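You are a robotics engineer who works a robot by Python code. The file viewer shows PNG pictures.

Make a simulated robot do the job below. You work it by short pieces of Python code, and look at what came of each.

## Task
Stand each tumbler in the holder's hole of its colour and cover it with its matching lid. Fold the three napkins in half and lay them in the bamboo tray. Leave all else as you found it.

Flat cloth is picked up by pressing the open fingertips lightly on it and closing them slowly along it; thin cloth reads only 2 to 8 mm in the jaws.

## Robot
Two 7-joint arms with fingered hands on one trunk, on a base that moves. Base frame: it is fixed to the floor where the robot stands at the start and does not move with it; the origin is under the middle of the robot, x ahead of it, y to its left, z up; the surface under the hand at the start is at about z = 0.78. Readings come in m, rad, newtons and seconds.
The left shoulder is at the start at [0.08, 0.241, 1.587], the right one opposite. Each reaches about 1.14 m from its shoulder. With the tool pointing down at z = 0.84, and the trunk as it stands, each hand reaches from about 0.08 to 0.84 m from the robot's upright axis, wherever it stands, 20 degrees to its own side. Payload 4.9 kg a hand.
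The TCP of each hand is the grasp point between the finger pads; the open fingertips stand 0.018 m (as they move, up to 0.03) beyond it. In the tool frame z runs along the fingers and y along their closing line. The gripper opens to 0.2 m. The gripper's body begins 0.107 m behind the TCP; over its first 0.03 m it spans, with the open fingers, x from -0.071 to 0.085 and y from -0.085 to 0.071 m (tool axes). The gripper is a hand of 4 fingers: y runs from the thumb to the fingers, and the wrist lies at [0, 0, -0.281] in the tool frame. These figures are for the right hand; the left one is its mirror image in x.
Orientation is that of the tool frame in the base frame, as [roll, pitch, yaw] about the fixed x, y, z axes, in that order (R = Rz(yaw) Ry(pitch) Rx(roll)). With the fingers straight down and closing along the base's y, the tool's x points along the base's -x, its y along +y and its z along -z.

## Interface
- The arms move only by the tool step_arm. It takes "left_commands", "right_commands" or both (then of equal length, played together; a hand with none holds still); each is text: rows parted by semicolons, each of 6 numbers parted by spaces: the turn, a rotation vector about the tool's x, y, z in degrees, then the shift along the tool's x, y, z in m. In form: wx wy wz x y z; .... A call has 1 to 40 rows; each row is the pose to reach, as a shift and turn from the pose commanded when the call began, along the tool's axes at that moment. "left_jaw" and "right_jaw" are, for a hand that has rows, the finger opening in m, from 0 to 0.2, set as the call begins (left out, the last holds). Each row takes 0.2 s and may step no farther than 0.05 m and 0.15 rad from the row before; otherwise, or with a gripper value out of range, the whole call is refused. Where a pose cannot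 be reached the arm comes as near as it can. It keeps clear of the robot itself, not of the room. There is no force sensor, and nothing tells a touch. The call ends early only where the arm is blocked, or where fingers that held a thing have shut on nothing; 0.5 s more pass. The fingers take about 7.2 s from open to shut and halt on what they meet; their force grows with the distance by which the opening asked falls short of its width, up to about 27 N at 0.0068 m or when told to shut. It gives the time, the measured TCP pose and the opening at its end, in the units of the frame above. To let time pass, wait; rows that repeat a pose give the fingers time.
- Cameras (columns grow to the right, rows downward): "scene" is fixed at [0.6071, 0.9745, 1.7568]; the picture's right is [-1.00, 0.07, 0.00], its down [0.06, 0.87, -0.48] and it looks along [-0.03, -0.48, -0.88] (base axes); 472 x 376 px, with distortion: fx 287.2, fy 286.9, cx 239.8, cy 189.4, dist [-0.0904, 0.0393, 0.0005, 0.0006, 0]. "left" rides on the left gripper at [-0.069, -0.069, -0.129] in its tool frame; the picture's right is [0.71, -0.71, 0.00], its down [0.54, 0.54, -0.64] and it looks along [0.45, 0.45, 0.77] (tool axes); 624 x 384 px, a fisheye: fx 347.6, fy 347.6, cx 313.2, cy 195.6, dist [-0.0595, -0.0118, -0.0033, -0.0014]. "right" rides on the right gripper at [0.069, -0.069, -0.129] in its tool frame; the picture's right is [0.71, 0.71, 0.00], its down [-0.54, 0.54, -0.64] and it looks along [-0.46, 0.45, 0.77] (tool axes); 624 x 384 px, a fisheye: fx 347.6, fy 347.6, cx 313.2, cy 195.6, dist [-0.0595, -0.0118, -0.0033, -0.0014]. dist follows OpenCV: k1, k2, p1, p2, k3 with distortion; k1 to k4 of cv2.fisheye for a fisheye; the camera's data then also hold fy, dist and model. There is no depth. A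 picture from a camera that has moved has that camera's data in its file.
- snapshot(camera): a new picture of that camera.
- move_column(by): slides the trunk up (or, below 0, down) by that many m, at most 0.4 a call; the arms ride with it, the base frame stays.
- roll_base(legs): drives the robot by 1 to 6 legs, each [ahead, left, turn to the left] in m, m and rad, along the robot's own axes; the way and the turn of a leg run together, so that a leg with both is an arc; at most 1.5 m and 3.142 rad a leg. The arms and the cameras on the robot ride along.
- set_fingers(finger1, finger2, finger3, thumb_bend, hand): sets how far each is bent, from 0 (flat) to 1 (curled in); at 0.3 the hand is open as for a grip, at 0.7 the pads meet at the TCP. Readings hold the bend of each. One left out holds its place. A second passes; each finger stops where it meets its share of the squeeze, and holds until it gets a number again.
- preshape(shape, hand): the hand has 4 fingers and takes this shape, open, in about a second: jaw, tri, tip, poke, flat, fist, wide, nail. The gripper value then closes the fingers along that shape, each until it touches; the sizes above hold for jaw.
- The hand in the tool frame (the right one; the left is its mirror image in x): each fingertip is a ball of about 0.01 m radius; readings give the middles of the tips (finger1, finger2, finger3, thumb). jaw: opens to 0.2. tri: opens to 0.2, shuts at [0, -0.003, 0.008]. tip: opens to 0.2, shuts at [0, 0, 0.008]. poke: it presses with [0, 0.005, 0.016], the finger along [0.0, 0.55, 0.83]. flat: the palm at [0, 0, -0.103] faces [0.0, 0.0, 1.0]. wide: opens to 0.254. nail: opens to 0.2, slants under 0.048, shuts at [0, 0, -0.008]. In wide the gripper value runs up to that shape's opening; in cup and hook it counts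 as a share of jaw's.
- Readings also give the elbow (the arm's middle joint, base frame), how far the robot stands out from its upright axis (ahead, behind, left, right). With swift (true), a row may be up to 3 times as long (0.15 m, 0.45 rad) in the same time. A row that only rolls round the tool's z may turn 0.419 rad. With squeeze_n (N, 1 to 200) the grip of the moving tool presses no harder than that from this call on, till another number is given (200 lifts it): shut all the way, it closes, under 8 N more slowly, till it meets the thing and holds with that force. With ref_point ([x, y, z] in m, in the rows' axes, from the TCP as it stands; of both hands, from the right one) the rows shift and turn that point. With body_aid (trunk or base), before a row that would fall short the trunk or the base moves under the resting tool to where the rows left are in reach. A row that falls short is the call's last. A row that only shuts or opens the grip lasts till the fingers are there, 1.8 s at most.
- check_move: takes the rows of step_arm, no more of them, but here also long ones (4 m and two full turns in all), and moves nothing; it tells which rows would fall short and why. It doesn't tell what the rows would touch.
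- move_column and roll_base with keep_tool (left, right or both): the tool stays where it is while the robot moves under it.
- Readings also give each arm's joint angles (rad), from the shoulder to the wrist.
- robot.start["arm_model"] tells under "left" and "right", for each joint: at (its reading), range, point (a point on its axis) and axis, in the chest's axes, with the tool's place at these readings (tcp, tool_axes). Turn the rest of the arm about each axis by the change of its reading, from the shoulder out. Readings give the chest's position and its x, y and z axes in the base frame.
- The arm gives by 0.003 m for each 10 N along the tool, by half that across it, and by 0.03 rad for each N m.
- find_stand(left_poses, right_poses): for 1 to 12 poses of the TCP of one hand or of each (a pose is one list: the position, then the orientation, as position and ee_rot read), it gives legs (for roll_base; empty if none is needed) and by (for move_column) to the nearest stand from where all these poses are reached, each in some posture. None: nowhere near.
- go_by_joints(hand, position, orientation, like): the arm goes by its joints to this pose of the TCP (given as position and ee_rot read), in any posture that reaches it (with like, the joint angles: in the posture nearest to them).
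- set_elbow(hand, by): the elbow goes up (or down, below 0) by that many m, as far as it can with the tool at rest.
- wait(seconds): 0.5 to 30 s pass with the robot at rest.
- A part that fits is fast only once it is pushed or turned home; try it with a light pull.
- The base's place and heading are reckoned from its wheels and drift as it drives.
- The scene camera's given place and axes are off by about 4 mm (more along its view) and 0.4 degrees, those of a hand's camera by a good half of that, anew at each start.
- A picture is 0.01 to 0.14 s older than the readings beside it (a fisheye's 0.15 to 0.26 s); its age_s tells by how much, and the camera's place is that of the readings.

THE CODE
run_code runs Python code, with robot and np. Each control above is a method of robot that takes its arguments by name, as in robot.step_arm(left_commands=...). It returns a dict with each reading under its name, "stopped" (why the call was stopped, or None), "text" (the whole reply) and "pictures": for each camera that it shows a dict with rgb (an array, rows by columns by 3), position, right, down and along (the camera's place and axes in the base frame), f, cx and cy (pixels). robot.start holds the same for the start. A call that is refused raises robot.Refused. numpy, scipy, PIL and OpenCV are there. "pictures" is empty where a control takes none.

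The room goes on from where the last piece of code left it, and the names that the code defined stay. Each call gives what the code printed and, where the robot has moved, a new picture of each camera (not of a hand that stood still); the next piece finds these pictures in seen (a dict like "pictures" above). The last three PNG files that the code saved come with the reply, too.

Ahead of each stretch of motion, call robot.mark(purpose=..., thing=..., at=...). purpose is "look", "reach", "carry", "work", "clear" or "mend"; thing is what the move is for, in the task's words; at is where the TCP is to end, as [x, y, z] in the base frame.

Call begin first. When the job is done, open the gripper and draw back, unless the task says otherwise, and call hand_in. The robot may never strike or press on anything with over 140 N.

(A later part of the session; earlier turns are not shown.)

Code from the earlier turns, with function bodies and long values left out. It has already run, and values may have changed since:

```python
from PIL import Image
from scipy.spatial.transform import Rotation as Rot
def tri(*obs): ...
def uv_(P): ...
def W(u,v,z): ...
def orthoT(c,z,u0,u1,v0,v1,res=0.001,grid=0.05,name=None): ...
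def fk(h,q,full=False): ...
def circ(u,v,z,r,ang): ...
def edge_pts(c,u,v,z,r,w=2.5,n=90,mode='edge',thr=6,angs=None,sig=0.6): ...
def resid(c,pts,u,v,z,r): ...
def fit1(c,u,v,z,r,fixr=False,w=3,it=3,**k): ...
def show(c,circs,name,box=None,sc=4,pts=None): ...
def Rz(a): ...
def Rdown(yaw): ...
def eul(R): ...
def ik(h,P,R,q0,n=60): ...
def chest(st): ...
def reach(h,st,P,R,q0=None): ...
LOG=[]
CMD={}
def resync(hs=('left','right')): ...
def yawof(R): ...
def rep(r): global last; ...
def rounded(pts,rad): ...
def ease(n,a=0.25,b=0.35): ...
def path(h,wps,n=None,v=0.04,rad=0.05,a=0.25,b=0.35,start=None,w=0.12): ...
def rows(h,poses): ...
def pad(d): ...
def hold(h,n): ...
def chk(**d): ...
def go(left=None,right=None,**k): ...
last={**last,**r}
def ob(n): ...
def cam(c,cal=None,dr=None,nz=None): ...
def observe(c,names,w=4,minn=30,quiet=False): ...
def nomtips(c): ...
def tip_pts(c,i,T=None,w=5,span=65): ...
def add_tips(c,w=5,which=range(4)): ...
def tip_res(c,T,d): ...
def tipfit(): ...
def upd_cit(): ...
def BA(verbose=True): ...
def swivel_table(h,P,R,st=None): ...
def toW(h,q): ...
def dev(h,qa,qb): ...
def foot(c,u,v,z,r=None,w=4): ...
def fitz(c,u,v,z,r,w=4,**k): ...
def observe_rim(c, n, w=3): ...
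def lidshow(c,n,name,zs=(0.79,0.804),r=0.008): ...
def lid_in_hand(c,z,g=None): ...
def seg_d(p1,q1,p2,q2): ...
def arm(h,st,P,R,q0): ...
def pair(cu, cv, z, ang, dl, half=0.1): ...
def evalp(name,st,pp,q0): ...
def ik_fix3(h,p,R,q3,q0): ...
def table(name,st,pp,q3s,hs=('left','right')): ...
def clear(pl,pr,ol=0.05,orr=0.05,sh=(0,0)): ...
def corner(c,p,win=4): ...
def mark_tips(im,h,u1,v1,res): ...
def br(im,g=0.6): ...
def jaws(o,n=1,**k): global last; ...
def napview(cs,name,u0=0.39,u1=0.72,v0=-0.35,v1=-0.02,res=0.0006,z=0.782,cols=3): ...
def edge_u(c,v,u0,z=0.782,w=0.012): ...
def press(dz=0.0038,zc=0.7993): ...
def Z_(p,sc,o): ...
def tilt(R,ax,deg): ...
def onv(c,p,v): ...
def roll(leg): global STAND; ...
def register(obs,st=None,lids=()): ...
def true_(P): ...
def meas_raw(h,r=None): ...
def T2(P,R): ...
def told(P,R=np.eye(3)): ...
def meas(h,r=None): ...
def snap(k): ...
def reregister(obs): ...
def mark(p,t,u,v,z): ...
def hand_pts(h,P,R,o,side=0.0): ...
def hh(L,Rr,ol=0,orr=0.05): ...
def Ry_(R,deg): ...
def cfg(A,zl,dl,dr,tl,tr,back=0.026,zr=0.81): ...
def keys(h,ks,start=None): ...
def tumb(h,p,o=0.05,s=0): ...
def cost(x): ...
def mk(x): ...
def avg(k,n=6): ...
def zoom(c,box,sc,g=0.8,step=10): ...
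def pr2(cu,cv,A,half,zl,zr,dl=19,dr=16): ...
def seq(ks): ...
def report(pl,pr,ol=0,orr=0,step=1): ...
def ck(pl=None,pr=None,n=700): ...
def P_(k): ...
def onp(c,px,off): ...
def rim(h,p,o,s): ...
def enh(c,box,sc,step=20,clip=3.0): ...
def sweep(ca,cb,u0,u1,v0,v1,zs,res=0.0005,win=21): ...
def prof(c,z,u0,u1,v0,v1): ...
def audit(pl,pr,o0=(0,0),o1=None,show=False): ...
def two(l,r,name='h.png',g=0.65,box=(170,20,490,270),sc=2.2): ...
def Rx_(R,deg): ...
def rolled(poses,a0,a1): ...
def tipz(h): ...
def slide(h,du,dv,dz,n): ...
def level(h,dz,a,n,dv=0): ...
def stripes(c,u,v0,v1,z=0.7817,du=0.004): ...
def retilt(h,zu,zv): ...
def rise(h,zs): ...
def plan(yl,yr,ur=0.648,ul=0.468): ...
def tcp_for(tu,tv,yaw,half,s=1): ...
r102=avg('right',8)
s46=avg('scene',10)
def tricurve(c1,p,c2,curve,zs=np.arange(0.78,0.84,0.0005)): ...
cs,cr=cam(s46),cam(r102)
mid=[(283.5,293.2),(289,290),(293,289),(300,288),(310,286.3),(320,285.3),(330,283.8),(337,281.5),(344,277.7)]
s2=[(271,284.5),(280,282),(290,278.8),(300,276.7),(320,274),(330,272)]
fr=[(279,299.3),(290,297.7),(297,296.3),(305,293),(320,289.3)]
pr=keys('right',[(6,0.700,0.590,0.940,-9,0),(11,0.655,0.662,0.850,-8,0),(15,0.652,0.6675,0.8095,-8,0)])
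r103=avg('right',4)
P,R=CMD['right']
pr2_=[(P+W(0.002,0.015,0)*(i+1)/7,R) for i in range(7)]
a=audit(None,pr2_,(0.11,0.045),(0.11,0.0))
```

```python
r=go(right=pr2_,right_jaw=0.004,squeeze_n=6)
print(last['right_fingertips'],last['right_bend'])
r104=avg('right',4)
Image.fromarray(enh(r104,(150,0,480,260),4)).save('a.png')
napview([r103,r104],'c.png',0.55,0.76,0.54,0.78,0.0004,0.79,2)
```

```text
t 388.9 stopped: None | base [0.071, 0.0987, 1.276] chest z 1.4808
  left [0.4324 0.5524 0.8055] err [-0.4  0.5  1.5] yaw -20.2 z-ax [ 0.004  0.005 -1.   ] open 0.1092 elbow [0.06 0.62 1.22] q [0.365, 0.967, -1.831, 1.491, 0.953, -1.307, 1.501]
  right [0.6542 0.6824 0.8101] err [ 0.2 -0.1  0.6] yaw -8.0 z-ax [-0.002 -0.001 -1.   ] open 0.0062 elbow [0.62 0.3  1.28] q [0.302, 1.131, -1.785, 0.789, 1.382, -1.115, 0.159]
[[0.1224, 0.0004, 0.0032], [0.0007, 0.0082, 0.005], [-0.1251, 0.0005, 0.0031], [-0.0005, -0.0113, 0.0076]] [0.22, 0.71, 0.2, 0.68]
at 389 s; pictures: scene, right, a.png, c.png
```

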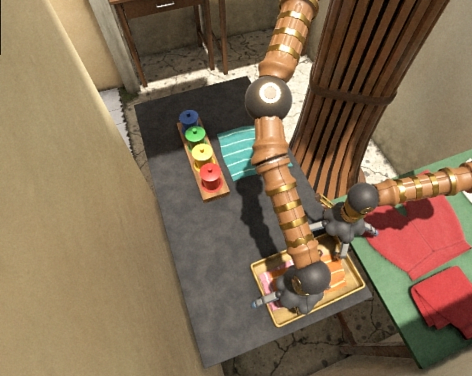

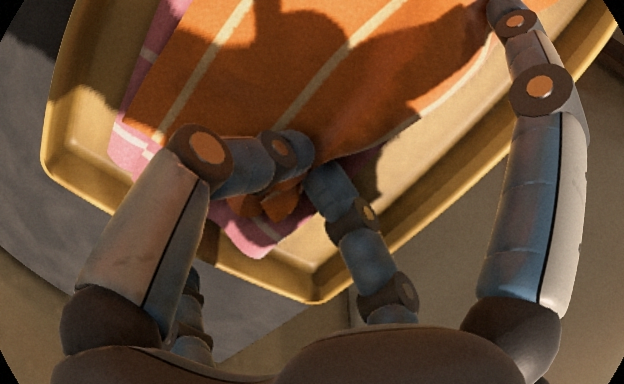

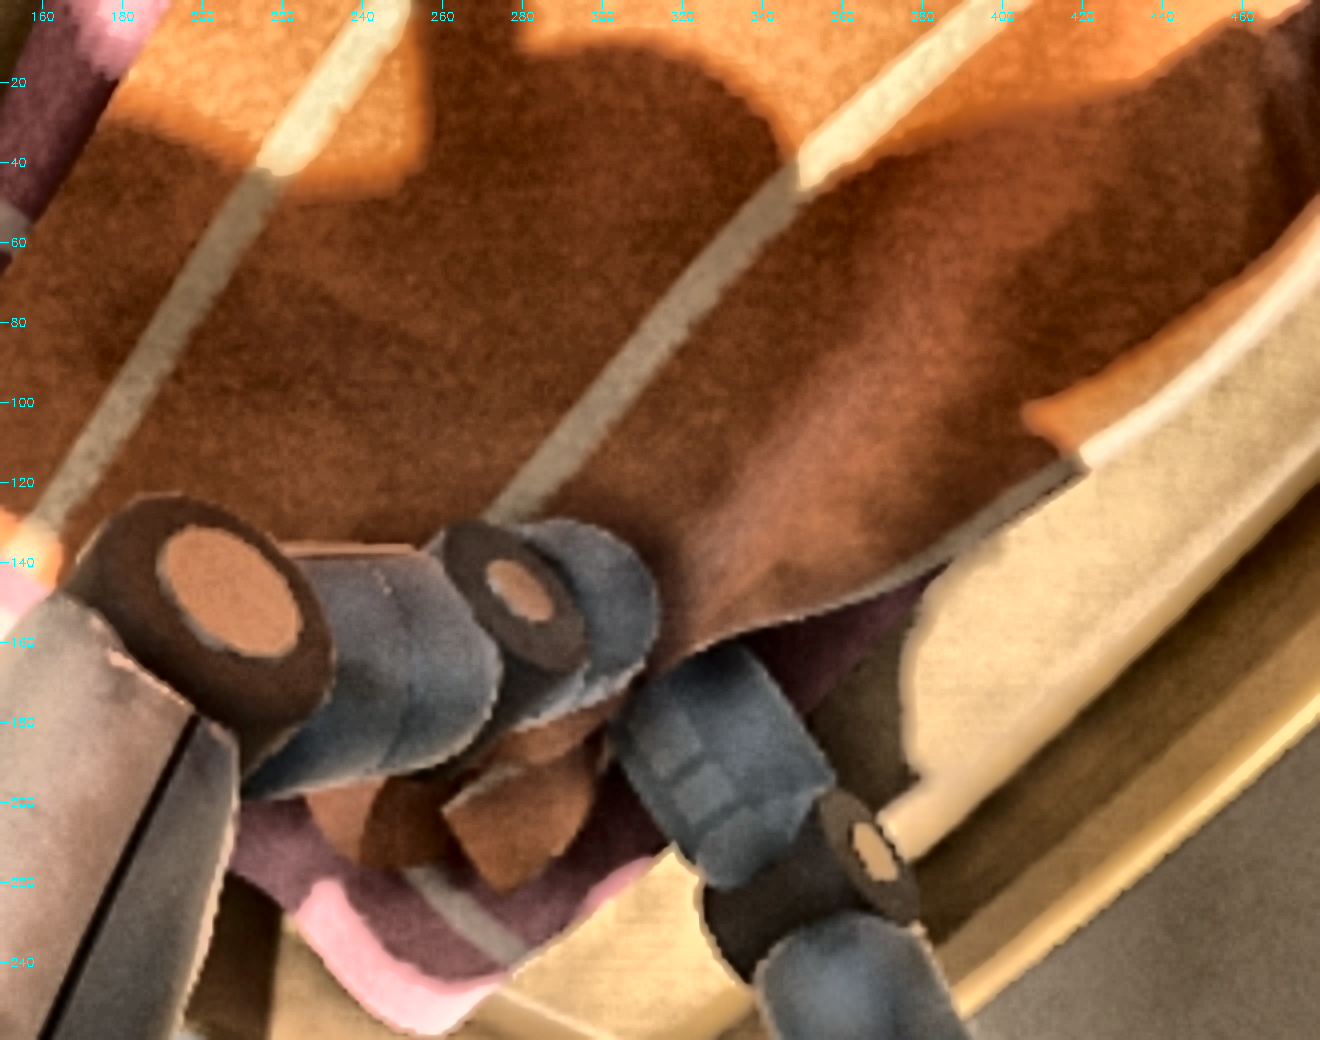

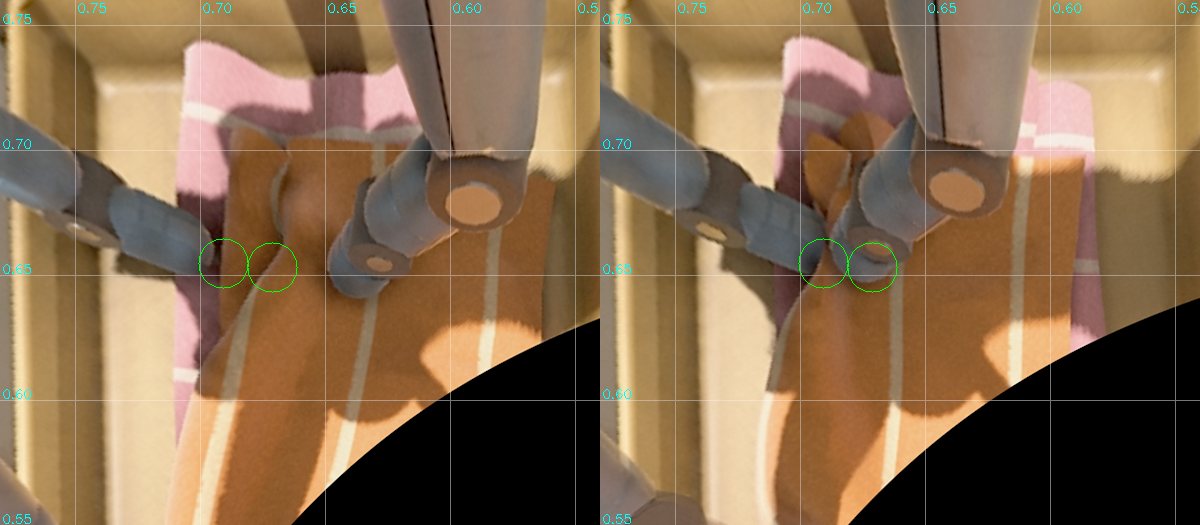

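```python
def ends(h,p):
    return [p]
pl=keys('left',[(3,0.432,0.552,0.84,-20,0),(10,0.44,0.45,0.92,-45,0),(20,0.53,0.28,0.90,-80,0),(28,0.547,0.19,0.80,-90,0)])
pr=keys('right',[(3,0.654,0.69,0.86,-8,0),(10,0.74,0.45,1.02,-30,0),(20,0.58,0.02,0.98,-85,0),(28,0.537,0.0,0.80,-80,0)])
audit(pl,pr,(0.11,0.03),(0.11,0.03)); ck(pl,pr,1500)
def pose_list(p):
    P,R=told(*p) if False else told(p[0],p[1]); return list(P)+list(Rot.from_matrix(R).as_euler('xyz'))
```

```text
min hands -0.021(22) rimL 0.015(1) rimR 0.015(1) tumblers 0.076(28) | spacing 0.190..0.316
check: right hand would fall short: row 20, 22, 23, 24, 25, 26, 27, 28 (row 20: joint 4 at its end (1 is at the shoulder); short by 0.009 m and 0.017 rad; another posture of the arm reaches the last pose; with body_aid the robot looks for a place from which the rows are in reach)
left fingertips at the last pose, as now bent (base frame): [[0.515, 0.19, 0.815], [0.539, 0.348, 0.792], [0.438, 0.472, 0.814], [0.413, 0.314, 0.792]]
right fingertips at the last pose, as now bent (base frame): [[0.467, 0.25, 0.794], [0.524, 0.148, 0.794], [0.568, 0.035, 0.796], [0.506, 0.14, 0.793]]
at 389 s; pictures: scene
```

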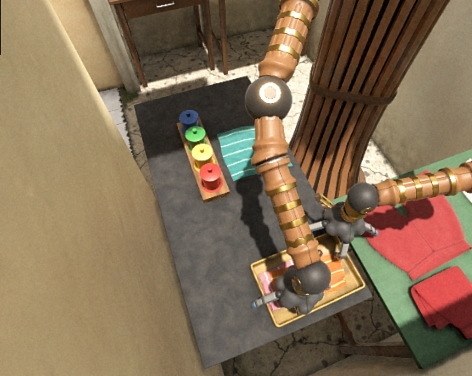

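```python
pl=keys('left',[(3,0.4328,0.552,0.8040,-20,0),(6,0.433,0.550,0.835,-20,0),(16,0.440,0.440,0.900,-35,0)])
pr=keys('right',[(4,0.656,0.692,0.8125,-8,0),(8,0.658,0.690,0.855,-8,0),(16,0.700,0.500,0.960,-15,0)])
a=audit(pl,pr,(0.11,0.004),(0.11,0.032)); ck(pl,pr); assert a.min()>0.004
mark('clear','orange napkin: let go',0.70,0.50,0.96)
r=go(left=pl,right=pr,left_jaw=0.09,right_jaw=0.032)
l99=avg('left',4); r105=avg('right',4); s47=avg('scene',6)
napview([l99,r105],'c.png',0.41,0.76,0.52,0.78,0.0005,0.788,2)
Image.fromarray(enh(s47,(240,220,380,330),9)).save('b.png')
```

```text
min hands 0.050(15) rimL 0.016(1) rimR 0.005(4) tumblers 0.203(16) | spacing 0.258..0.275
check: every row is in reach
t 393.7 stopped: None | base [0.071, 0.0987, 1.276] chest z 1.4802
  left [0.4398 0.4404 0.9005] err [-0.2  0.4  0.5] yaw -34.9 z-ax [ 0.001  0.001 -1.   ] open 0.0889 elbow [0.09 0.63 1.25] q [0.284, 1.047, -1.817, 1.778, 1.0, -1.466, 1.541]
  right [0.7001 0.5004 0.9602] err [0.1 0.4 0.2] yaw -14.9 z-ax [ 0.003 -0.001 -1.   ] open 0.0314 elbow [0.77 0.1  1.38] q [0.887, 1.372, -1.904, 1.665, 1.323, -1.264, 0.552]
at 394 s; pictures: scene, right, left, c.png, b.png
```

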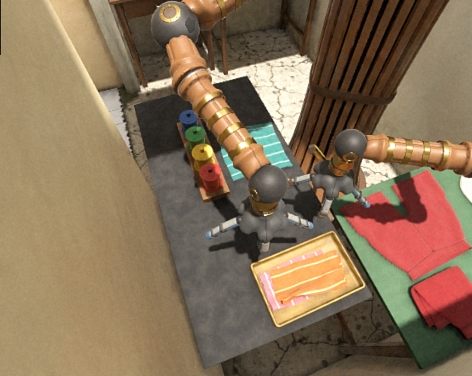

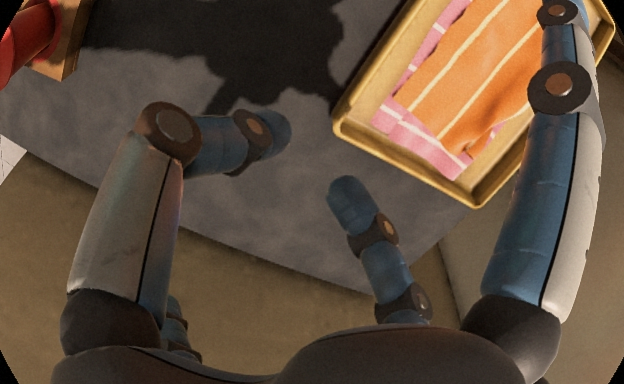

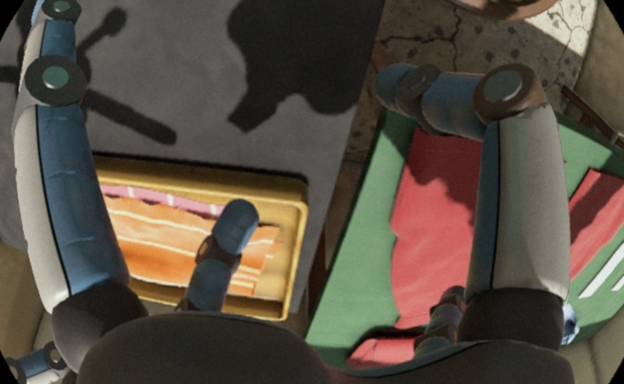

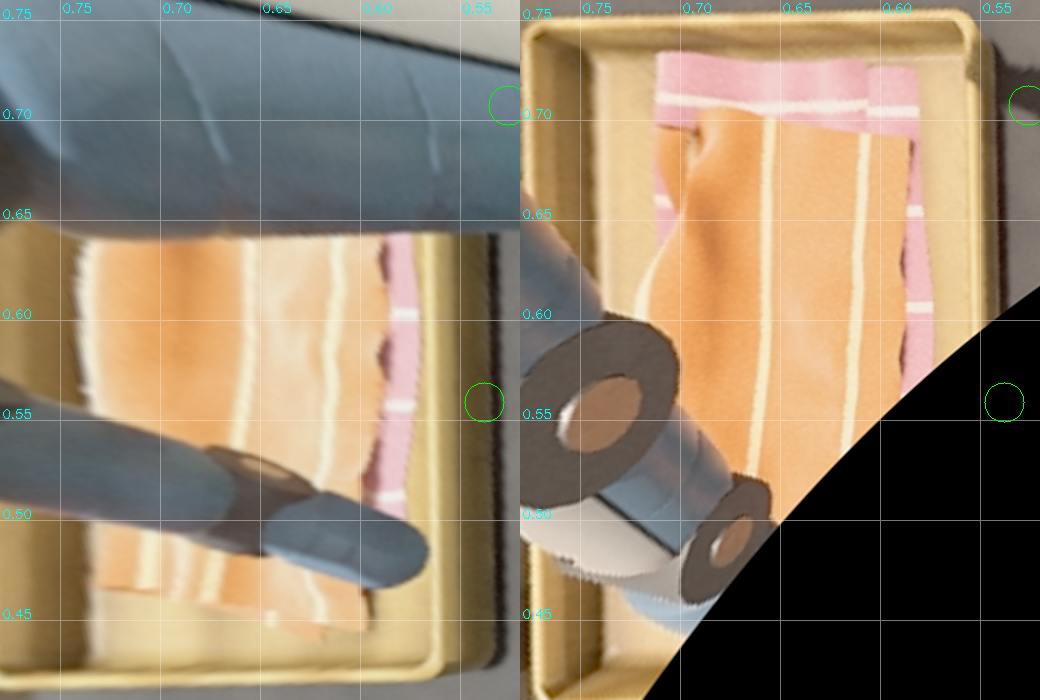

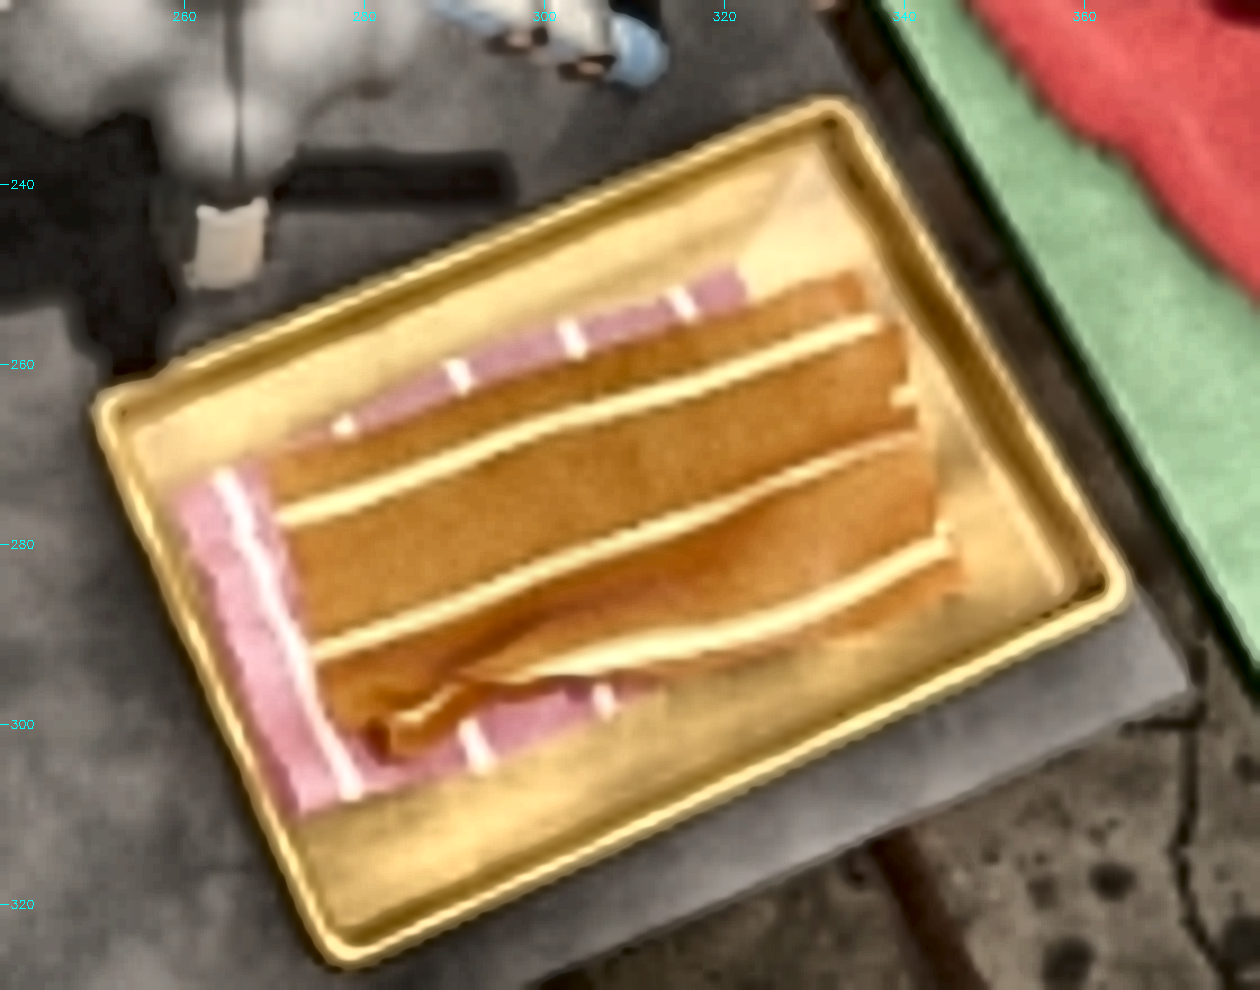

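```python
pl=keys('left',[(5,0.420,0.450,0.890,-50,0),(10,0.430,0.440,0.875,-72,0),(16,0.500,0.385,0.855,-88,0),(22,0.556,0.325,0.840,-91,0)])
pr=keys('right',[(5,0.700,0.380,0.975,-28,0),(10,0.645,0.200,0.965,-55,0),(16,0.560,0.035,0.900,-87,0),(22,0.5388,0.0005,0.835,-93.3,0)])
a=audit(pl,pr,(0.09,0.032),(0.09,0.09),show=True); ck(pl,pr,1200)
```

```text
[[0.052 0.087 0.132 0.205 0.274]
 [0.054 0.085 0.14  0.191 0.277]
 [0.06  0.082 0.152 0.164 0.283]
 [0.071 0.08  0.17  0.132 0.292]
 [0.081 0.079 0.188 0.103 0.301]
 [0.085 0.08  0.199 0.077 0.307]
 [0.079 0.081 0.214 0.061 0.311]
 [0.076 0.084 0.23  0.059 0.317]
 [0.075 0.081 0.248 0.056 0.325]
 [0.078 0.073 0.266 0.047 0.335]
 [0.08  0.065 0.283 0.047 0.342]
 [0.08  0.058 0.301 0.061 0.348]
 [0.079 0.056 0.32  0.062 0.353]
 [0.076 0.051 0.338 0.072 0.357]
 [0.071 0.048 0.353 0.082 0.359]
 [0.063 0.046 0.363 0.078 0.358]
 [0.052 0.046 0.369 0.076 0.353]
 [0.038 0.05  0.374 0.077 0.345]
 [0.025 0.056 0.378 0.08  0.338]
 [0.016 0.063 0.382 0.084 0.331]
 [0.011 0.068 0.385 0.087 0.327]
 [0.01  0.071 0.385 0.088 0.325]]
min hands 0.010(22) rimL 0.046(16) rimR 0.132(1) tumblers 0.047(10) | spacing 0.274..0.359
check: right hand would fall short: row 16, 17, 18, 19, 20, 21, 22 (row 16: joint 1, 3 at its end (1 is at the shoulder); short by 0.01 m and 0.017 rad; another posture of the arm reaches the last pose; with body_aid the robot looks for a place from which the rows are in reach)
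left fingertips at the last pose, as now bent (base frame): [[0.485, 0.322, 0.854], [0.502, 0.477, 0.832], [0.414, 0.603, 0.852], [0.396, 0.45, 0.832]]
right fingertips at the last pose, as now bent (base frame): [[0.488, 0.288, 0.848], [0.543, 0.151, 0.827], [0.548, 0.003, 0.849], [0.493, 0.14, 0.827]]
at 394 s; pictures: scene
```

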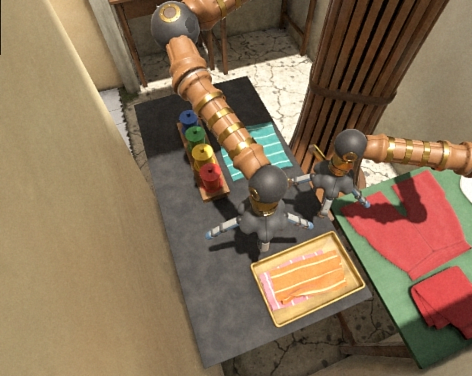

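```python
for vr in(0.05,0.08,0.11,0.14):
    pr=keys('right',[(5,0.700,0.380,0.975,-28,0),(10,0.645,0.230,0.955,-55,0),(16,0.565,vr+0.02,0.87,-87,0),(22,0.545,vr,0.80,-93,0),(30,0.545,vr,0.93,-105,0)])
    print(vr,end=' '); ck(None,pr,400)
pl=keys('left',[(8,0.500,0.30,0.880,-70,0),(16,0.55,0.19,0.80,-93,0),(24,0.557,0.32,0.81,-118,0)])
pr=keys('right',[(8,0.82,0.45,1.0,-15,0)])
ck(pl,pr,600)
```

```text
0.05 check: right hand would fall short: row 17, 18, 19, 20, 21, 22, 23, 24, 25, 26, 27, 28 (row 17: joint 1, 3 at its end (1 is at the shoulder); short by 0.007 m and 0.017 rad; another posture of the arm reaches the last pose; with body_aid the robot looks for a place from which the rows are in reach)
right fingertips at the last pose, as now bent (base frame): [[0.51, 0.341, 0.943], [0.537, 0.195, 0.922], 
0.08 check: right hand would fall short: row 19, 20, 21, 22, 23, 24, 25 (row 19: joint 1, 3 at its end (1 is at the shoulder); short by 0.009 m and 0.017 rad; another posture of the arm reaches the last pose; with body_aid the robot looks for a place from which the rows are in reach)
right fingertips at the last pose, as now bent (base frame): [[0.502, 0.37, 0.943], [0.529, 0.224, 0.922], [0.504, 0.078, 0.944
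0.11 check: every row is in reach
0.14 check: every row is in reach
check: every row is in reach
at 394 s; pictures: scene
```

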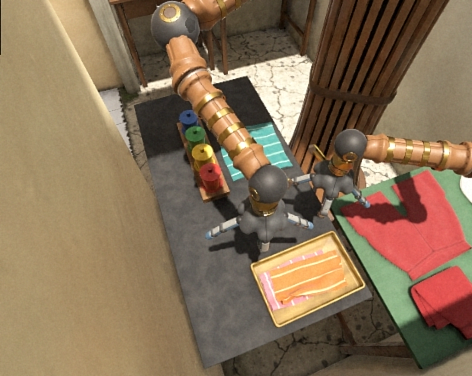

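```python
pl=keys('left',[(5,0.465,0.370,0.900,-50,0),(11,0.520,0.245,0.870,-80,0),(17,0.5497,0.1895,0.815,-93.3,0)])
pr=keys('right',[(5,0.750,0.450,1.000,-32,0),(11,0.795,0.300,1.030,-68,0),(17,0.790,0.200,1.030,-88,0)])
a=audit(pl,pr,(0.09,0.032),(0.09,0.09)); ck(pl,pr,1200); assert a.min()>0.01
mark('reach','teal napkin: its midline',0.5497,0.1895,0.799)
r=go(left=pl,right=pr,left_jaw=0.09,right_jaw=0.09,squeeze_n=8)
l100=avg('left',4); r106=avg('right',4); s48=avg('scene',6)
napview([l100,s48],'c.png',0.38,0.72,-0.07,0.30,0.0005,0.782,2)
```

```text
min hands 0.057(1) rimL 0.091(1) rimR 0.133(1) tumblers 0.077(17) | spacing 0.277..0.325
check: every row is in reach
t 397.5 stopped: None | base [0.071, 0.0987, 1.276] chest z 1.4807
  left [0.5498 0.1897 0.8147] err [ 0.1  0.2 -0.3] yaw -93.2 z-ax [-0.001  0.003 -1.   ] open 0.0889 elbow [0.28 0.45 1.25] q [-0.403, 1.035, -1.798, 1.328, 1.073, -1.257, 0.81]
  right [0.7896 0.2006 1.0301] err [-0.4  0.6  0.1] yaw -87.8 z-ax [-0.004 -0.    -1.   ] open 0.0895 elbow [ 0.72 -0.21  1.42] q [1.607, 1.456, -1.897, 2.079, 1.306, -1.347, 1.492]
at 397 s; pictures: scene, right, left, c.png
```

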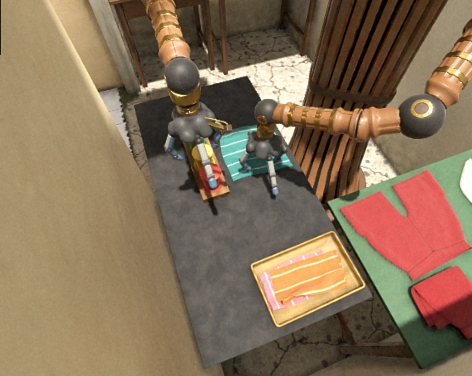

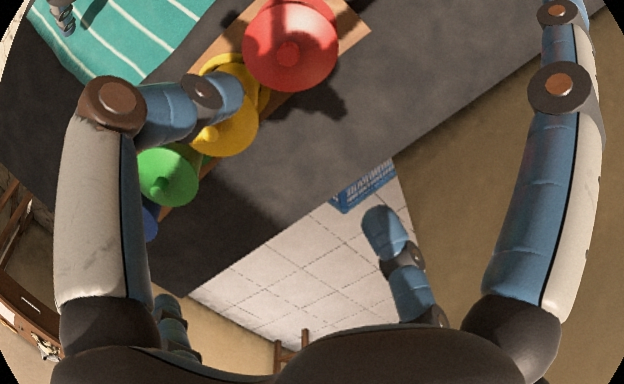

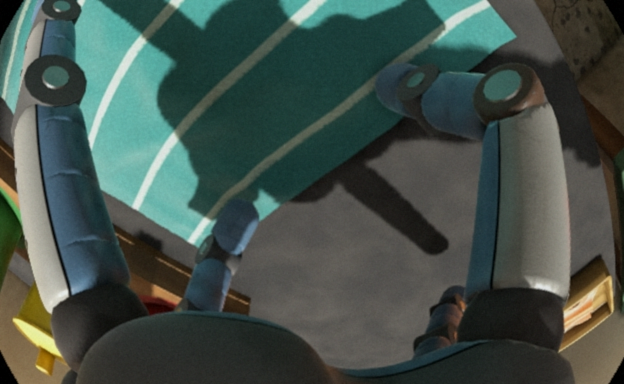

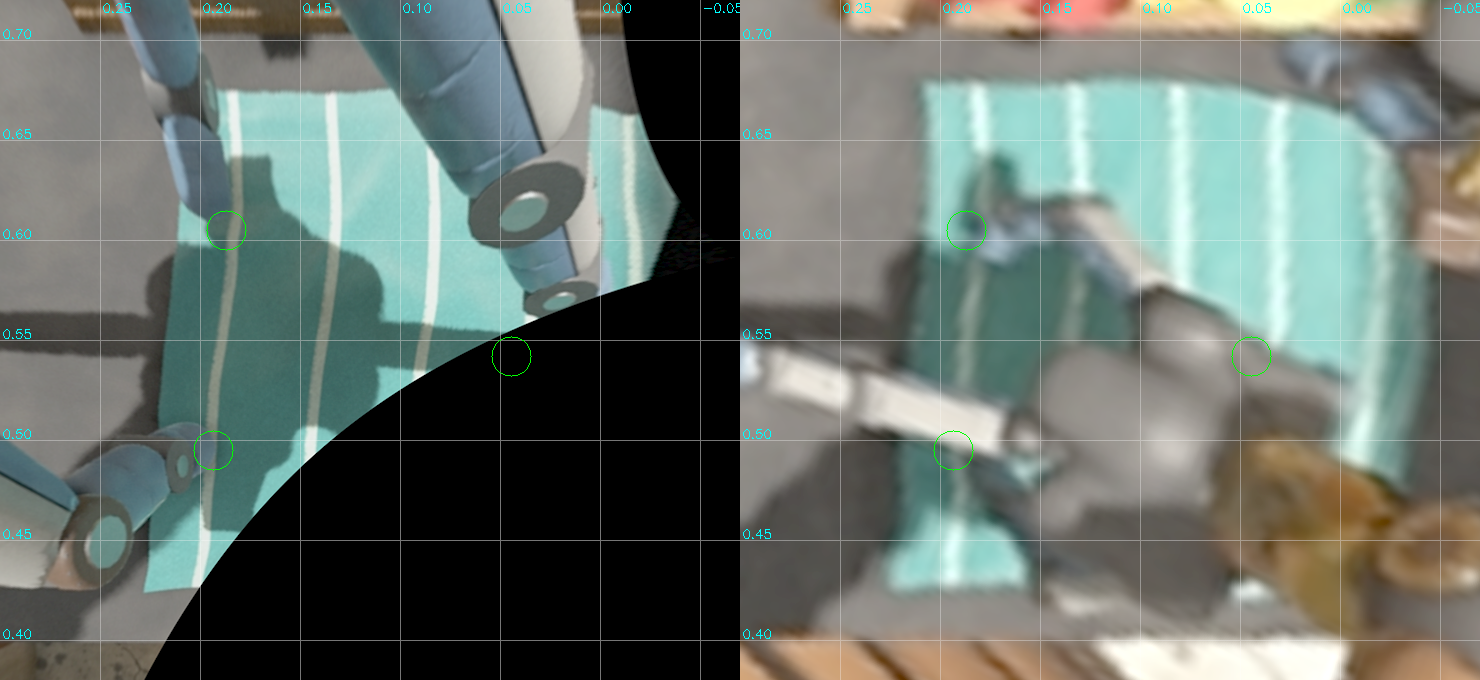

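```python
pl=keys('left',[(3,0.5505,0.1858,0.803,-96,0),(5,0.5505,0.1858,0.7991,-96,0)])
a=audit(pl,None,(0.09,0.09)); assert a.min()>0.01
r=go(left=pl)
mark('work','teal napkin: gather and pinch its midline',0.5505,0.1858,0.799)
r=go(left=hold('left',3),left_jaw=0.062,squeeze_n=8)
print(last['left_fingertips'],last['left_bend'])
l101=avg('left',4)
napview([l100,l101],'c.png',0.40,0.70,0.05,0.26,0.0004,0.782,2)
```

```text
min hands 0.082(3) rimL 0.196(1) rimR 0.295(1) tumblers 0.077(1) | spacing 0.324..0.333
t 398.8 stopped: None | base [0.071, 0.0987, 1.276] chest z 1.4808
  left [0.5506 0.1857 0.7997] err [ 0.1 -0.1  0.6] yaw -96.1 z-ax [ 0.002 -0.    -1.   ] open 0.0892 elbow [0.28 0.45 1.24] q [-0.421, 1.019, -1.801, 1.292, 1.068, -1.229, 0.749]
  right [0.7896 0.2004 1.0304] err [-0.4  0.4  0.4] yaw -87.8 z-ax [-0.004 -0.    -1.   ] open 0.0895 elbow [ 0.72 -0.21  1.42] q [1.607, 1.457, -1.897, 2.077, 1.306, -1.347, 1.491]
t 400.9 stopped: None | base [0.071, 0.0987, 1.276] chest z 1.4807
  left [0.5506 0.1857 0.7992] err [ 0.1 -0.1  0.1] yaw -96.1 z-ax [ 0. -0. -1.] open 0.0628 elbow [0.28 0.45 1.24] q [-0.422, 1.019, -1.801, 1.288, 1.07, -1.229, 0.747]
  right [0.7897 0.2005 1.0302] err [-0.3  0.5  0.2] yaw -87.8 z-ax [-0.004 -0.    -1.   ] open 0.0895 elbow [ 0.72 -0.21  1.42] q [1.607, 1.457, -1.895, 2.077, 1.306, -1.347, 1.491]
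[[-0.1457, 0.0, -0.0134], [0.0008, 0.0408, 0.0081], [0.1461, -0.0004, -0.0127], [0.0004, -0.0403, 0.0087]] [0.0, 0.58, 0.0, 0.57]
at 401 s; pictures: scene, left, c.png
```

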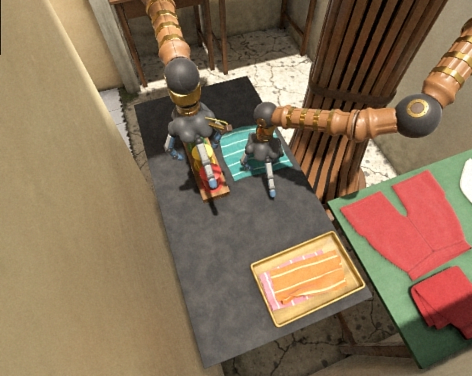

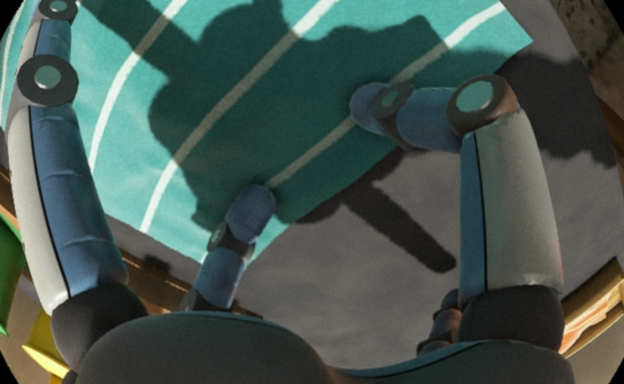

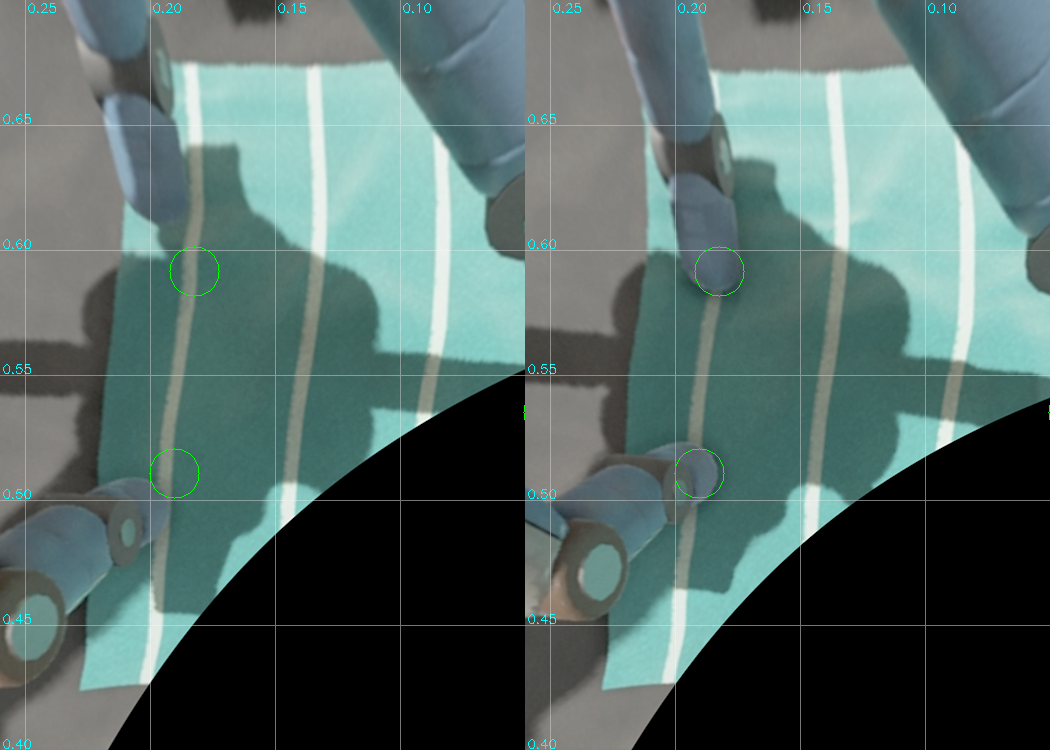

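```python
r=go(left=slide('left',0,0,0.0006,1)*5,left_jaw=0.094)
r=go(left=slide('left',0,0,-0.0016,2))
r=go(left=hold('left',3),left_jaw=0.064,squeeze_n=15)
print(last['left_fingertips'],last['left_bend'])
l102=avg('left',4)
napview([l101,l102],'c.png',0.40,0.70,0.05,0.26,0.0004,0.782,2)
```

```text
t 402.9 stopped: None | base [0.071, 0.0987, 1.276] chest z 1.4807
  left [0.5509 0.1859 0.7996] err [ 0.4  0.1 -0.1] yaw -96.1 z-ax [ 0. -0. -1.] open 0.0939 elbow [0.28 0.45 1.24] q [-0.422, 1.019, -1.801, 1.288, 1.07, -1.23, 0.747]
  right [0.7897 0.2005 1.0302] err [-0.3  0.5  0.2] yaw -87.8 z-ax [-0.004 -0.    -1.   ] open 0.0895 elbow [ 0.72 -0.21  1.42] q [1.607, 1.457, -1.895, 2.077, 1.306, -1.347, 1.491]
t 403.7 stopped: None | base [0.071, 0.0987, 1.276] chest z 1.4808
  left [0.5505 0.1859 0.7993] err [-0.   0.1  1.2] yaw -96.1 z-ax [ 0. -0. -1.] open 0.0945 elbow [0.28 0.45 1.24] q [-0.421, 1.018, -1.801, 1.29, 1.068, -1.23, 0.747]
  right [0.7897 0.2005 1.0303] err [-0.3  0.5  0.3] yaw -87.8 z-ax [-0.004 -0.    -1.   ] open 0.0895 elbow [ 0.72 -0.21  1.42] q [1.607, 1.457, -1.897, 2.077, 1.306, -1.347, 1.491]
t 405.0 stopped: stopped in row 3 (left hand): the held thing left the tool; the commanded pose is now the measured one | base [0.071, 0.0987, 1.276] chest z 1.4807
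  left [0.5501 0.1858 0.7988] err [-0.4 -0.   0.7] yaw -96.1 z-ax [ 0. -0. -1.] open 0.062 elbow [0.28 0.45 1.24] q [-0.421, 1.018, -1.801, 1.288, 1.068, -1.229, 0.747]
  right [0.7896 0.2004 1.0304] err [-0.4  0.4  0.4] yaw -87.8 z-ax [-0.004 -0.    -1.   ] open 0.0895 elbow [ 0.72 -0.21  1.42] q [1.607, 1.457, -1.895, 2.079, 1.306, -1.347, 1.491]
clock: 405.0
left_position: [0.4802, 0.3273, 0.7988]
left_ee_rot: [-3.142, 0.0, 1.731]
left_opening: 0.062
left_shape: tip
left_bend: [0.0, 0.59, 0.0, 0.57]
left_fingertips: [[-0.1444, -0.0004, -0.0123], [0.0002, 0.0392, 0.0071], [0.1451, 0.0, -0.0123], [-0.0004, -0.0402, 0.0071]]
left_joint angles: [-0.421, 1.018, -1.801, 1.288, 1.068, -1.229, 0.747]
left_elbow: [0.137, 0.506, 1.238]
right_position: [0.7073, 0.4045, 1.0304]
right_ee_rot: [-3.138, 0.0, 1.876]
right_opening: 0.0895
right_shape: tip
right_bend: [0.0, 0.52, 0.0, 0.52]
right_fingertips: [[0.1461, -0.0004, -0.0131], [0.0001, 0.0549, 0.0085], [-0.1455, 0.0, -0.0144], [-0.0002, -0.0547, 0.0081]]
right_joint angles: [1.607, 1.457, -1.895, 2.079, 1.306, -1.347, 1.491]
right_elbow: [0.753, 0.004, 1.417]
left joints allow a turn about the tool's z of: [3.84, -2.618]
trunk travel left (down, up): [-0.499, 0.341]
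robot x, y, heading: [0.071, 0.0987, 1.276]
stands out: [0.61, 0.3, 0.34, 0.77]
chest position: [0.0741, 0.1056, 1.4807]
chest axes: [[0.2888, 0.9574, -0.003], [-0.9574, 0.2888, 0.0036], [0.0043, 0.0018, 1.0]]
stopped in row 3 (left hand): the held thing left the tool; the commanded pose is now the measured one
[[-0.1444, -0.0004, -0.0123], [0.0002, 0.0392, 0.0071], [0.1451, 0.0, -0.0123], [-0.0004, -0.0402, 0.0071]] [0.0, 0.59, 0.0, 0.57]
at 405 s; pictures: scene, c.png
```

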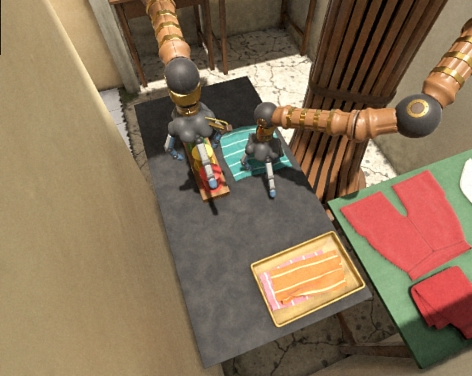

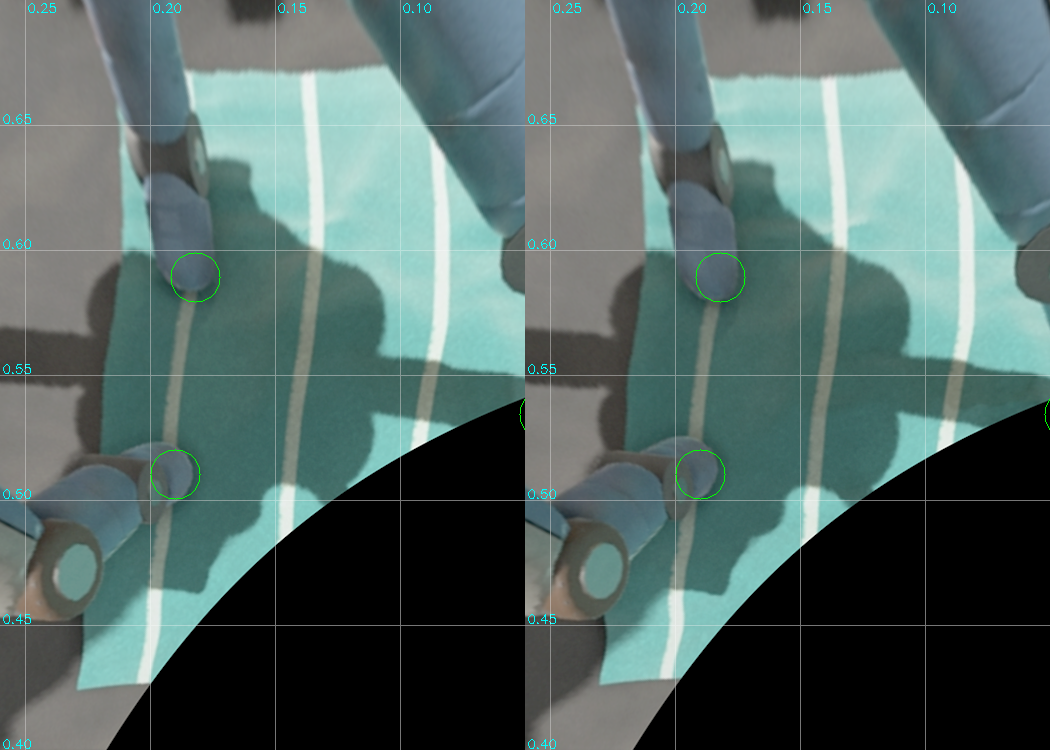

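```python
CMD['left']=meas('left')
for e in LOG:
    if 'left_fingertips' in e and (e.get('left_shape')=='tip' or e.get('right_shape')=='tip') and e['clock']<190:
        print(e['clock'],'L',e['left_opening'],e['left_bend'],np.array(e['left_fingertips'])[[1,3]][:,1:].ravel(),round(e['left_position'][2],4),'| R',e['right_opening'],e['right_bend'],np.array(e['right_fingertips'])[[1,3]][:,1:].ravel(),round(e['right_position'][2],4), (e['stopped'] or '')[:30])
```

```text
88.8 L 0.0125 [0.68, 0.68, 0.68, 0.67] [ 0.0133  0.0079 -0.0168  0.0087] 0.814 | R 0.1903 [0.0, 0.31, 0.0, 0.32] [ 0.1082  0.0089 -0.1088  0.009 ] 0.9106 
95.8 L 0.0116 [0.68, 0.68, 0.68, 0.67] [ 0.0133  0.0079 -0.0159  0.0077] 0.9335 | R 0.05 [0.0, 0.6, 0.0, 0.6] [ 0.0353  0.0078 -0.035   0.0084] 0.9102 
97.5 L 0.0117 [0.68, 0.68, 0.68, 0.67] [ 0.0133  0.0079 -0.0159  0.0077] 0.914 | R 0.05 [0.0, 0.6, 0.0, 0.6] [ 0.0353  0.0078 -0.035   0.0084] 0.9104 
99.5 L 0.0352 [0.63, 0.63, 0.63, 0.63] [ 0.0264  0.0085 -0.0272  0.0081] 0.9618 | R 0.05 [0.0, 0.6, 0.0, 0.6] [ 0.0353  0.0078 -0.035   0.0084] 0.9103 
104.4 L 0.035 [0.63, 0.63, 0.63, 0.63] [ 0.0281  0.0089 -0.0272  0.0081] 0.8135 | R 0.05 [0.0, 0.6, 0.0, 0.6] [ 0.0353  0.0078 -0.035   0.0084] 0.9103 
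105.8 L 0.012 [0.68, 0.68, 0.68, 0.67] [ 0.0139  0.0082 -0.0157  0.0084] 0.814 | R 0.05 [0.0, 0.6, 0.0, 0.6] [ 0.0353  0.0078 -0.035   0.0084] 0.9102 
109.5 L 0.0115 [0.68, 0.68, 0.68, 0.67] [ 0.0139  0.0082 -0.0157  0.0084] 0.9331 | R 0.05 [0.0, 0.6, 0.0, 0.6] [ 0.0353  0.0078 -0.035   0.0084] 0.9103 
111.0 L 0.0113 [0.68, 0.68, 0.68, 0.67] [ 0.0139  0.0082 -0.0157  0.0084] 0.9141 | R 0.05 [0.0, 0.6, 0.0, 0.6] [ 0.0353  0.0078 -0.035   0.0084] 0.9104 
113.0 L 0.0516 [0.6, 0.6, 0.6, 0.6] [ 0.0351  0.0085 -0.0347  0.0074] 0.9627 | R 0.05 [0.0, 0.6, 0.0, 0.6] [ 0.0353  0.0078 -0.035   0.0084] 0.9102 
113.9 L 0.1891 [0.12, 0.3, 0.0, 0.32] [ 0.1091  0.0093 -0.1091  0.0084] 0.9624 | R 0.05 [0.0, 0.6, 0.0, 0.6] [ 0.0353  0.0078 -0.035   0.0084] 0.9103 
116.3 L 0.1998 [0.0, 0.3, 0.0, 0.3] [ 0.1101  0.0083 -0.1094  0.0075] 0.9621 | R 0.05 [0.0, 0.6, 0.0, 0.6] [ 0.0353  0.0078 -0.035   0.0084] 0.9101 
122.0 L 0.0503 [0.0, 0.6, 0.0, 0.6] [ 0.0338  0.0081 -0.0352  0.0075] 0.8156 | R 0.05 [0.0, 0.6, 0.0, 0.6] [ 0.0353  0.0078 -0.035   0.0084] 0.815 
123.4 L 0.0504 [0.0, 0.6, 0.0, 0.6] [ 0.0338  0.0081 -0.0352  0.0075] 0.7994 | R 0.051 [0.0, 0.6, 0.0, 0.6] [ 0.0353  0.0078 -0.035   0.0084] 0.7996 
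125.7 L 0.0132 [0.16, 0.76, 0.16, 0.66] [-0.0032 -0.0034 -0.016   0.0033] 0.7986 | R 0.0 [0.0, 0.66, 0.0, 0.7] [ 0.0184  0.0084 -0.0032  0.0093] 0.8008 stopped in row 1 (right hand):
127.1 L 0.0 [0.16, 0.71, 0.14, 0.7] [ 0.0061  0.0074 -0.0076  0.007 ] 0.8102 | R 0.0019 [0.23, 0.71, 0.22, 0.7] [ 0.0102  0.0067 -0.0053  0.0061] 0.8083 
130.4 L 0.1007 [0.0, 0.5, 0.0, 0.5] [ 0.0596  0.0087 -0.0599  0.0086] 0.8102 | R 0.0992 [0.0, 0.5, 0.0, 0.5] [ 0.0599  0.0082 -0.06    0.0073] 0.8082 
131.7 L 0.1012 [0.0, 0.5, 0.0, 0.5] [ 0.0596  0.0087 -0.0599  0.0086] 0.7991 | R 0.0995 [0.0, 0.5, 0.0, 0.5] [ 0.0602  0.008  -0.06    0.0073] 0.7998 
133.9 L 0.0956 [0.0, 0.52, 0.0, 0.51] [ 0.0558  0.0077 -0.0583  0.0077] 0.7989 | R 0.0941 [0.0, 0.51, 0.0, 0.51] [ 0.0562  0.0078 -0.056   0.0078] 0.7989 
143.6 L 0.0552 [0.0, 0.59, 0.0, 0.59] [ 0.0379  0.0083 -0.0371  0.0074] 0.7994 | R 0.0562 [0.0, 0.59, 0.0, 0.59] [ 0.0368  0.0073 -0.0366  0.0084] 0.8003 
148.7 L 0.0548 [0.0, 0.59, 0.0, 0.59] [ 0.0379  0.0083 -0.0371  0.0074] 0.7995 | R 0.0 [0.26, 0.69, 0.26, 0.7] [ 0.0038  0.0107 -0.0088  0.0096] 0.8018 
151.4 L 0.0546 [0.0, 0.59, 0.0, 0.59] [ 0.0379  0.0083 -0.0371  0.0074] 0.7996 | R 0.0 [0.26, 0.69, 0.26, 0.7] [ 0.0038  0.0107 -0.0088  0.0096] 0.8018 
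153.9 L 0.0555 [0.0, 0.59, 0.0, 0.59] [ 0.0373  0.0077 -0.0371  0.0074] 0.7994 | R 0.0 [0.26, 0.69, 0.26, 0.7] [ 0.0038  0.0107 -0.0088  0.0096] 0.8018 
156.0 L 0.0565 [0.0, 0.59, 0.0, 0.58] [ 0.0373  0.0077 -0.0371  0.0074] 0.7992 | R 0.0 [0.26, 0.69, 0.26, 0.7] [ 0.0038  0.0107 -0.0088  0.0096] 0.8018 
158.3 L 0.0552 [0.0, 0.59, 0.0, 0.59] [ 0.0381  0.0078 -0.0371  0.0074] 0.7996 | R 0.0 [0.26, 0.69, 0.26, 0.7] [ 0.0038  0.0107 -0.0088  0.0096] 0.8018 
160.6 L 0.0543 [0.0, 0.59, 0.0, 0.59] [ 0.0374  0.0081 -0.0371  0.0074] 0.7999 | R 0.0 [0.26, 0.69, 0.26, 0.7] [ 0.0038  0.0107 -0.0088  0.0096] 0.8018 
161.4 L 0.0609 [0.0, 0.58, 0.0, 0.58] [ 0.0394  0.0073 -0.0413  0.0077] 0.8 | R 0.0 [0.26, 0.69, 0.26, 0.7] [ 0.0038  0.0107 -0.0088  0.0096] 0.8018 
166.0 L 0.0 [0.26, 0.68, 0.26, 0.7] [ 0.0061  0.0112 -0.01    0.0116] 0.802 | R 0.0 [0.26, 0.69, 0.26, 0.7] [ 0.0038  0.0107 -0.0088  0.0096] 0.8018 
167.8 L 0.0 [0.26, 0.68, 0.26, 0.7] [ 0.0061  0.0112 -0.01    0.0116] 0.85 | R 0.0 [0.11, 0.69, 0.12, 0.7] [ 0.0092  0.0106 -0.0079  0.0089] 0.8505 
171.8 L 0.0 [0.26, 0.68, 0.26, 0.7] [ 0.0061  0.0112 -0.01    0.0116] 0.8276 | R 0.0617 [0.0, 0.58, 0.0, 0.57] [ 0.0408  0.008  -0.0417  0.0083] 0.8003 
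174.7 L 0.0 [0.26, 0.68, 0.26, 0.7] [ 0.0061  0.0112 -0.01    0.0116] 0.8276 | R 0.0 [0.12, 0.69, 0.11, 0.7] [ 0.0104  0.0095 -0.0068  0.0075] 0.8018 
177.7 L 0.0 [0.26, 0.68, 0.26, 0.7] [ 0.0061  0.0112 -0.01    0.0116] 0.8597 | R 0.0 [0.26, 0.69, 0.26, 0.7] [ 0.0104  0.0095 -0.0068  0.0075] 0.8599 
180.0 L 0.0 [0.26, 0.68, 0.26, 0.7] [ 0.0061  0.0112 -0.01    0.0116] 0.9569 | R 0.0 [0.26, 0.69, 0.26, 0.7] [ 0.0104  0.0095 -0.0068  0.0075] 0.9562 
184.2 L 0.0 [0.26, 0.68, 0.26, 0.7] [ 0.0052  0.0114 -0.0095  0.0107] 0.9569 | R 0.0 [0.15, 0.7, 0.15, 0.7] [ 0.0086  0.008  -0.0075  0.007 ] 0.9567 
184.2 L 0.0 [0.26, 0.68, 0.26, 0.7] [ 0.0052  0.0114 -0.0095  0.0107] 0.9569 | R 0.0 [0.15, 0.7, 0.15, 0.7] [ 0.0086  0.008  -0.0075  0.007 ] 0.9567 
189.1 L 0.0 [0.26, 0.68, 0.26, 0.7] [ 0.0042  0.0104 -0.0093  0.0105] 0.8852 | R 0.0609 [0.0, 0.58, 0.0, 0.57] [ 0.0402  0.0083 -0.0399  0.0081] 0.8568
at 405 s; pictures: none, as the robot has not moved
```

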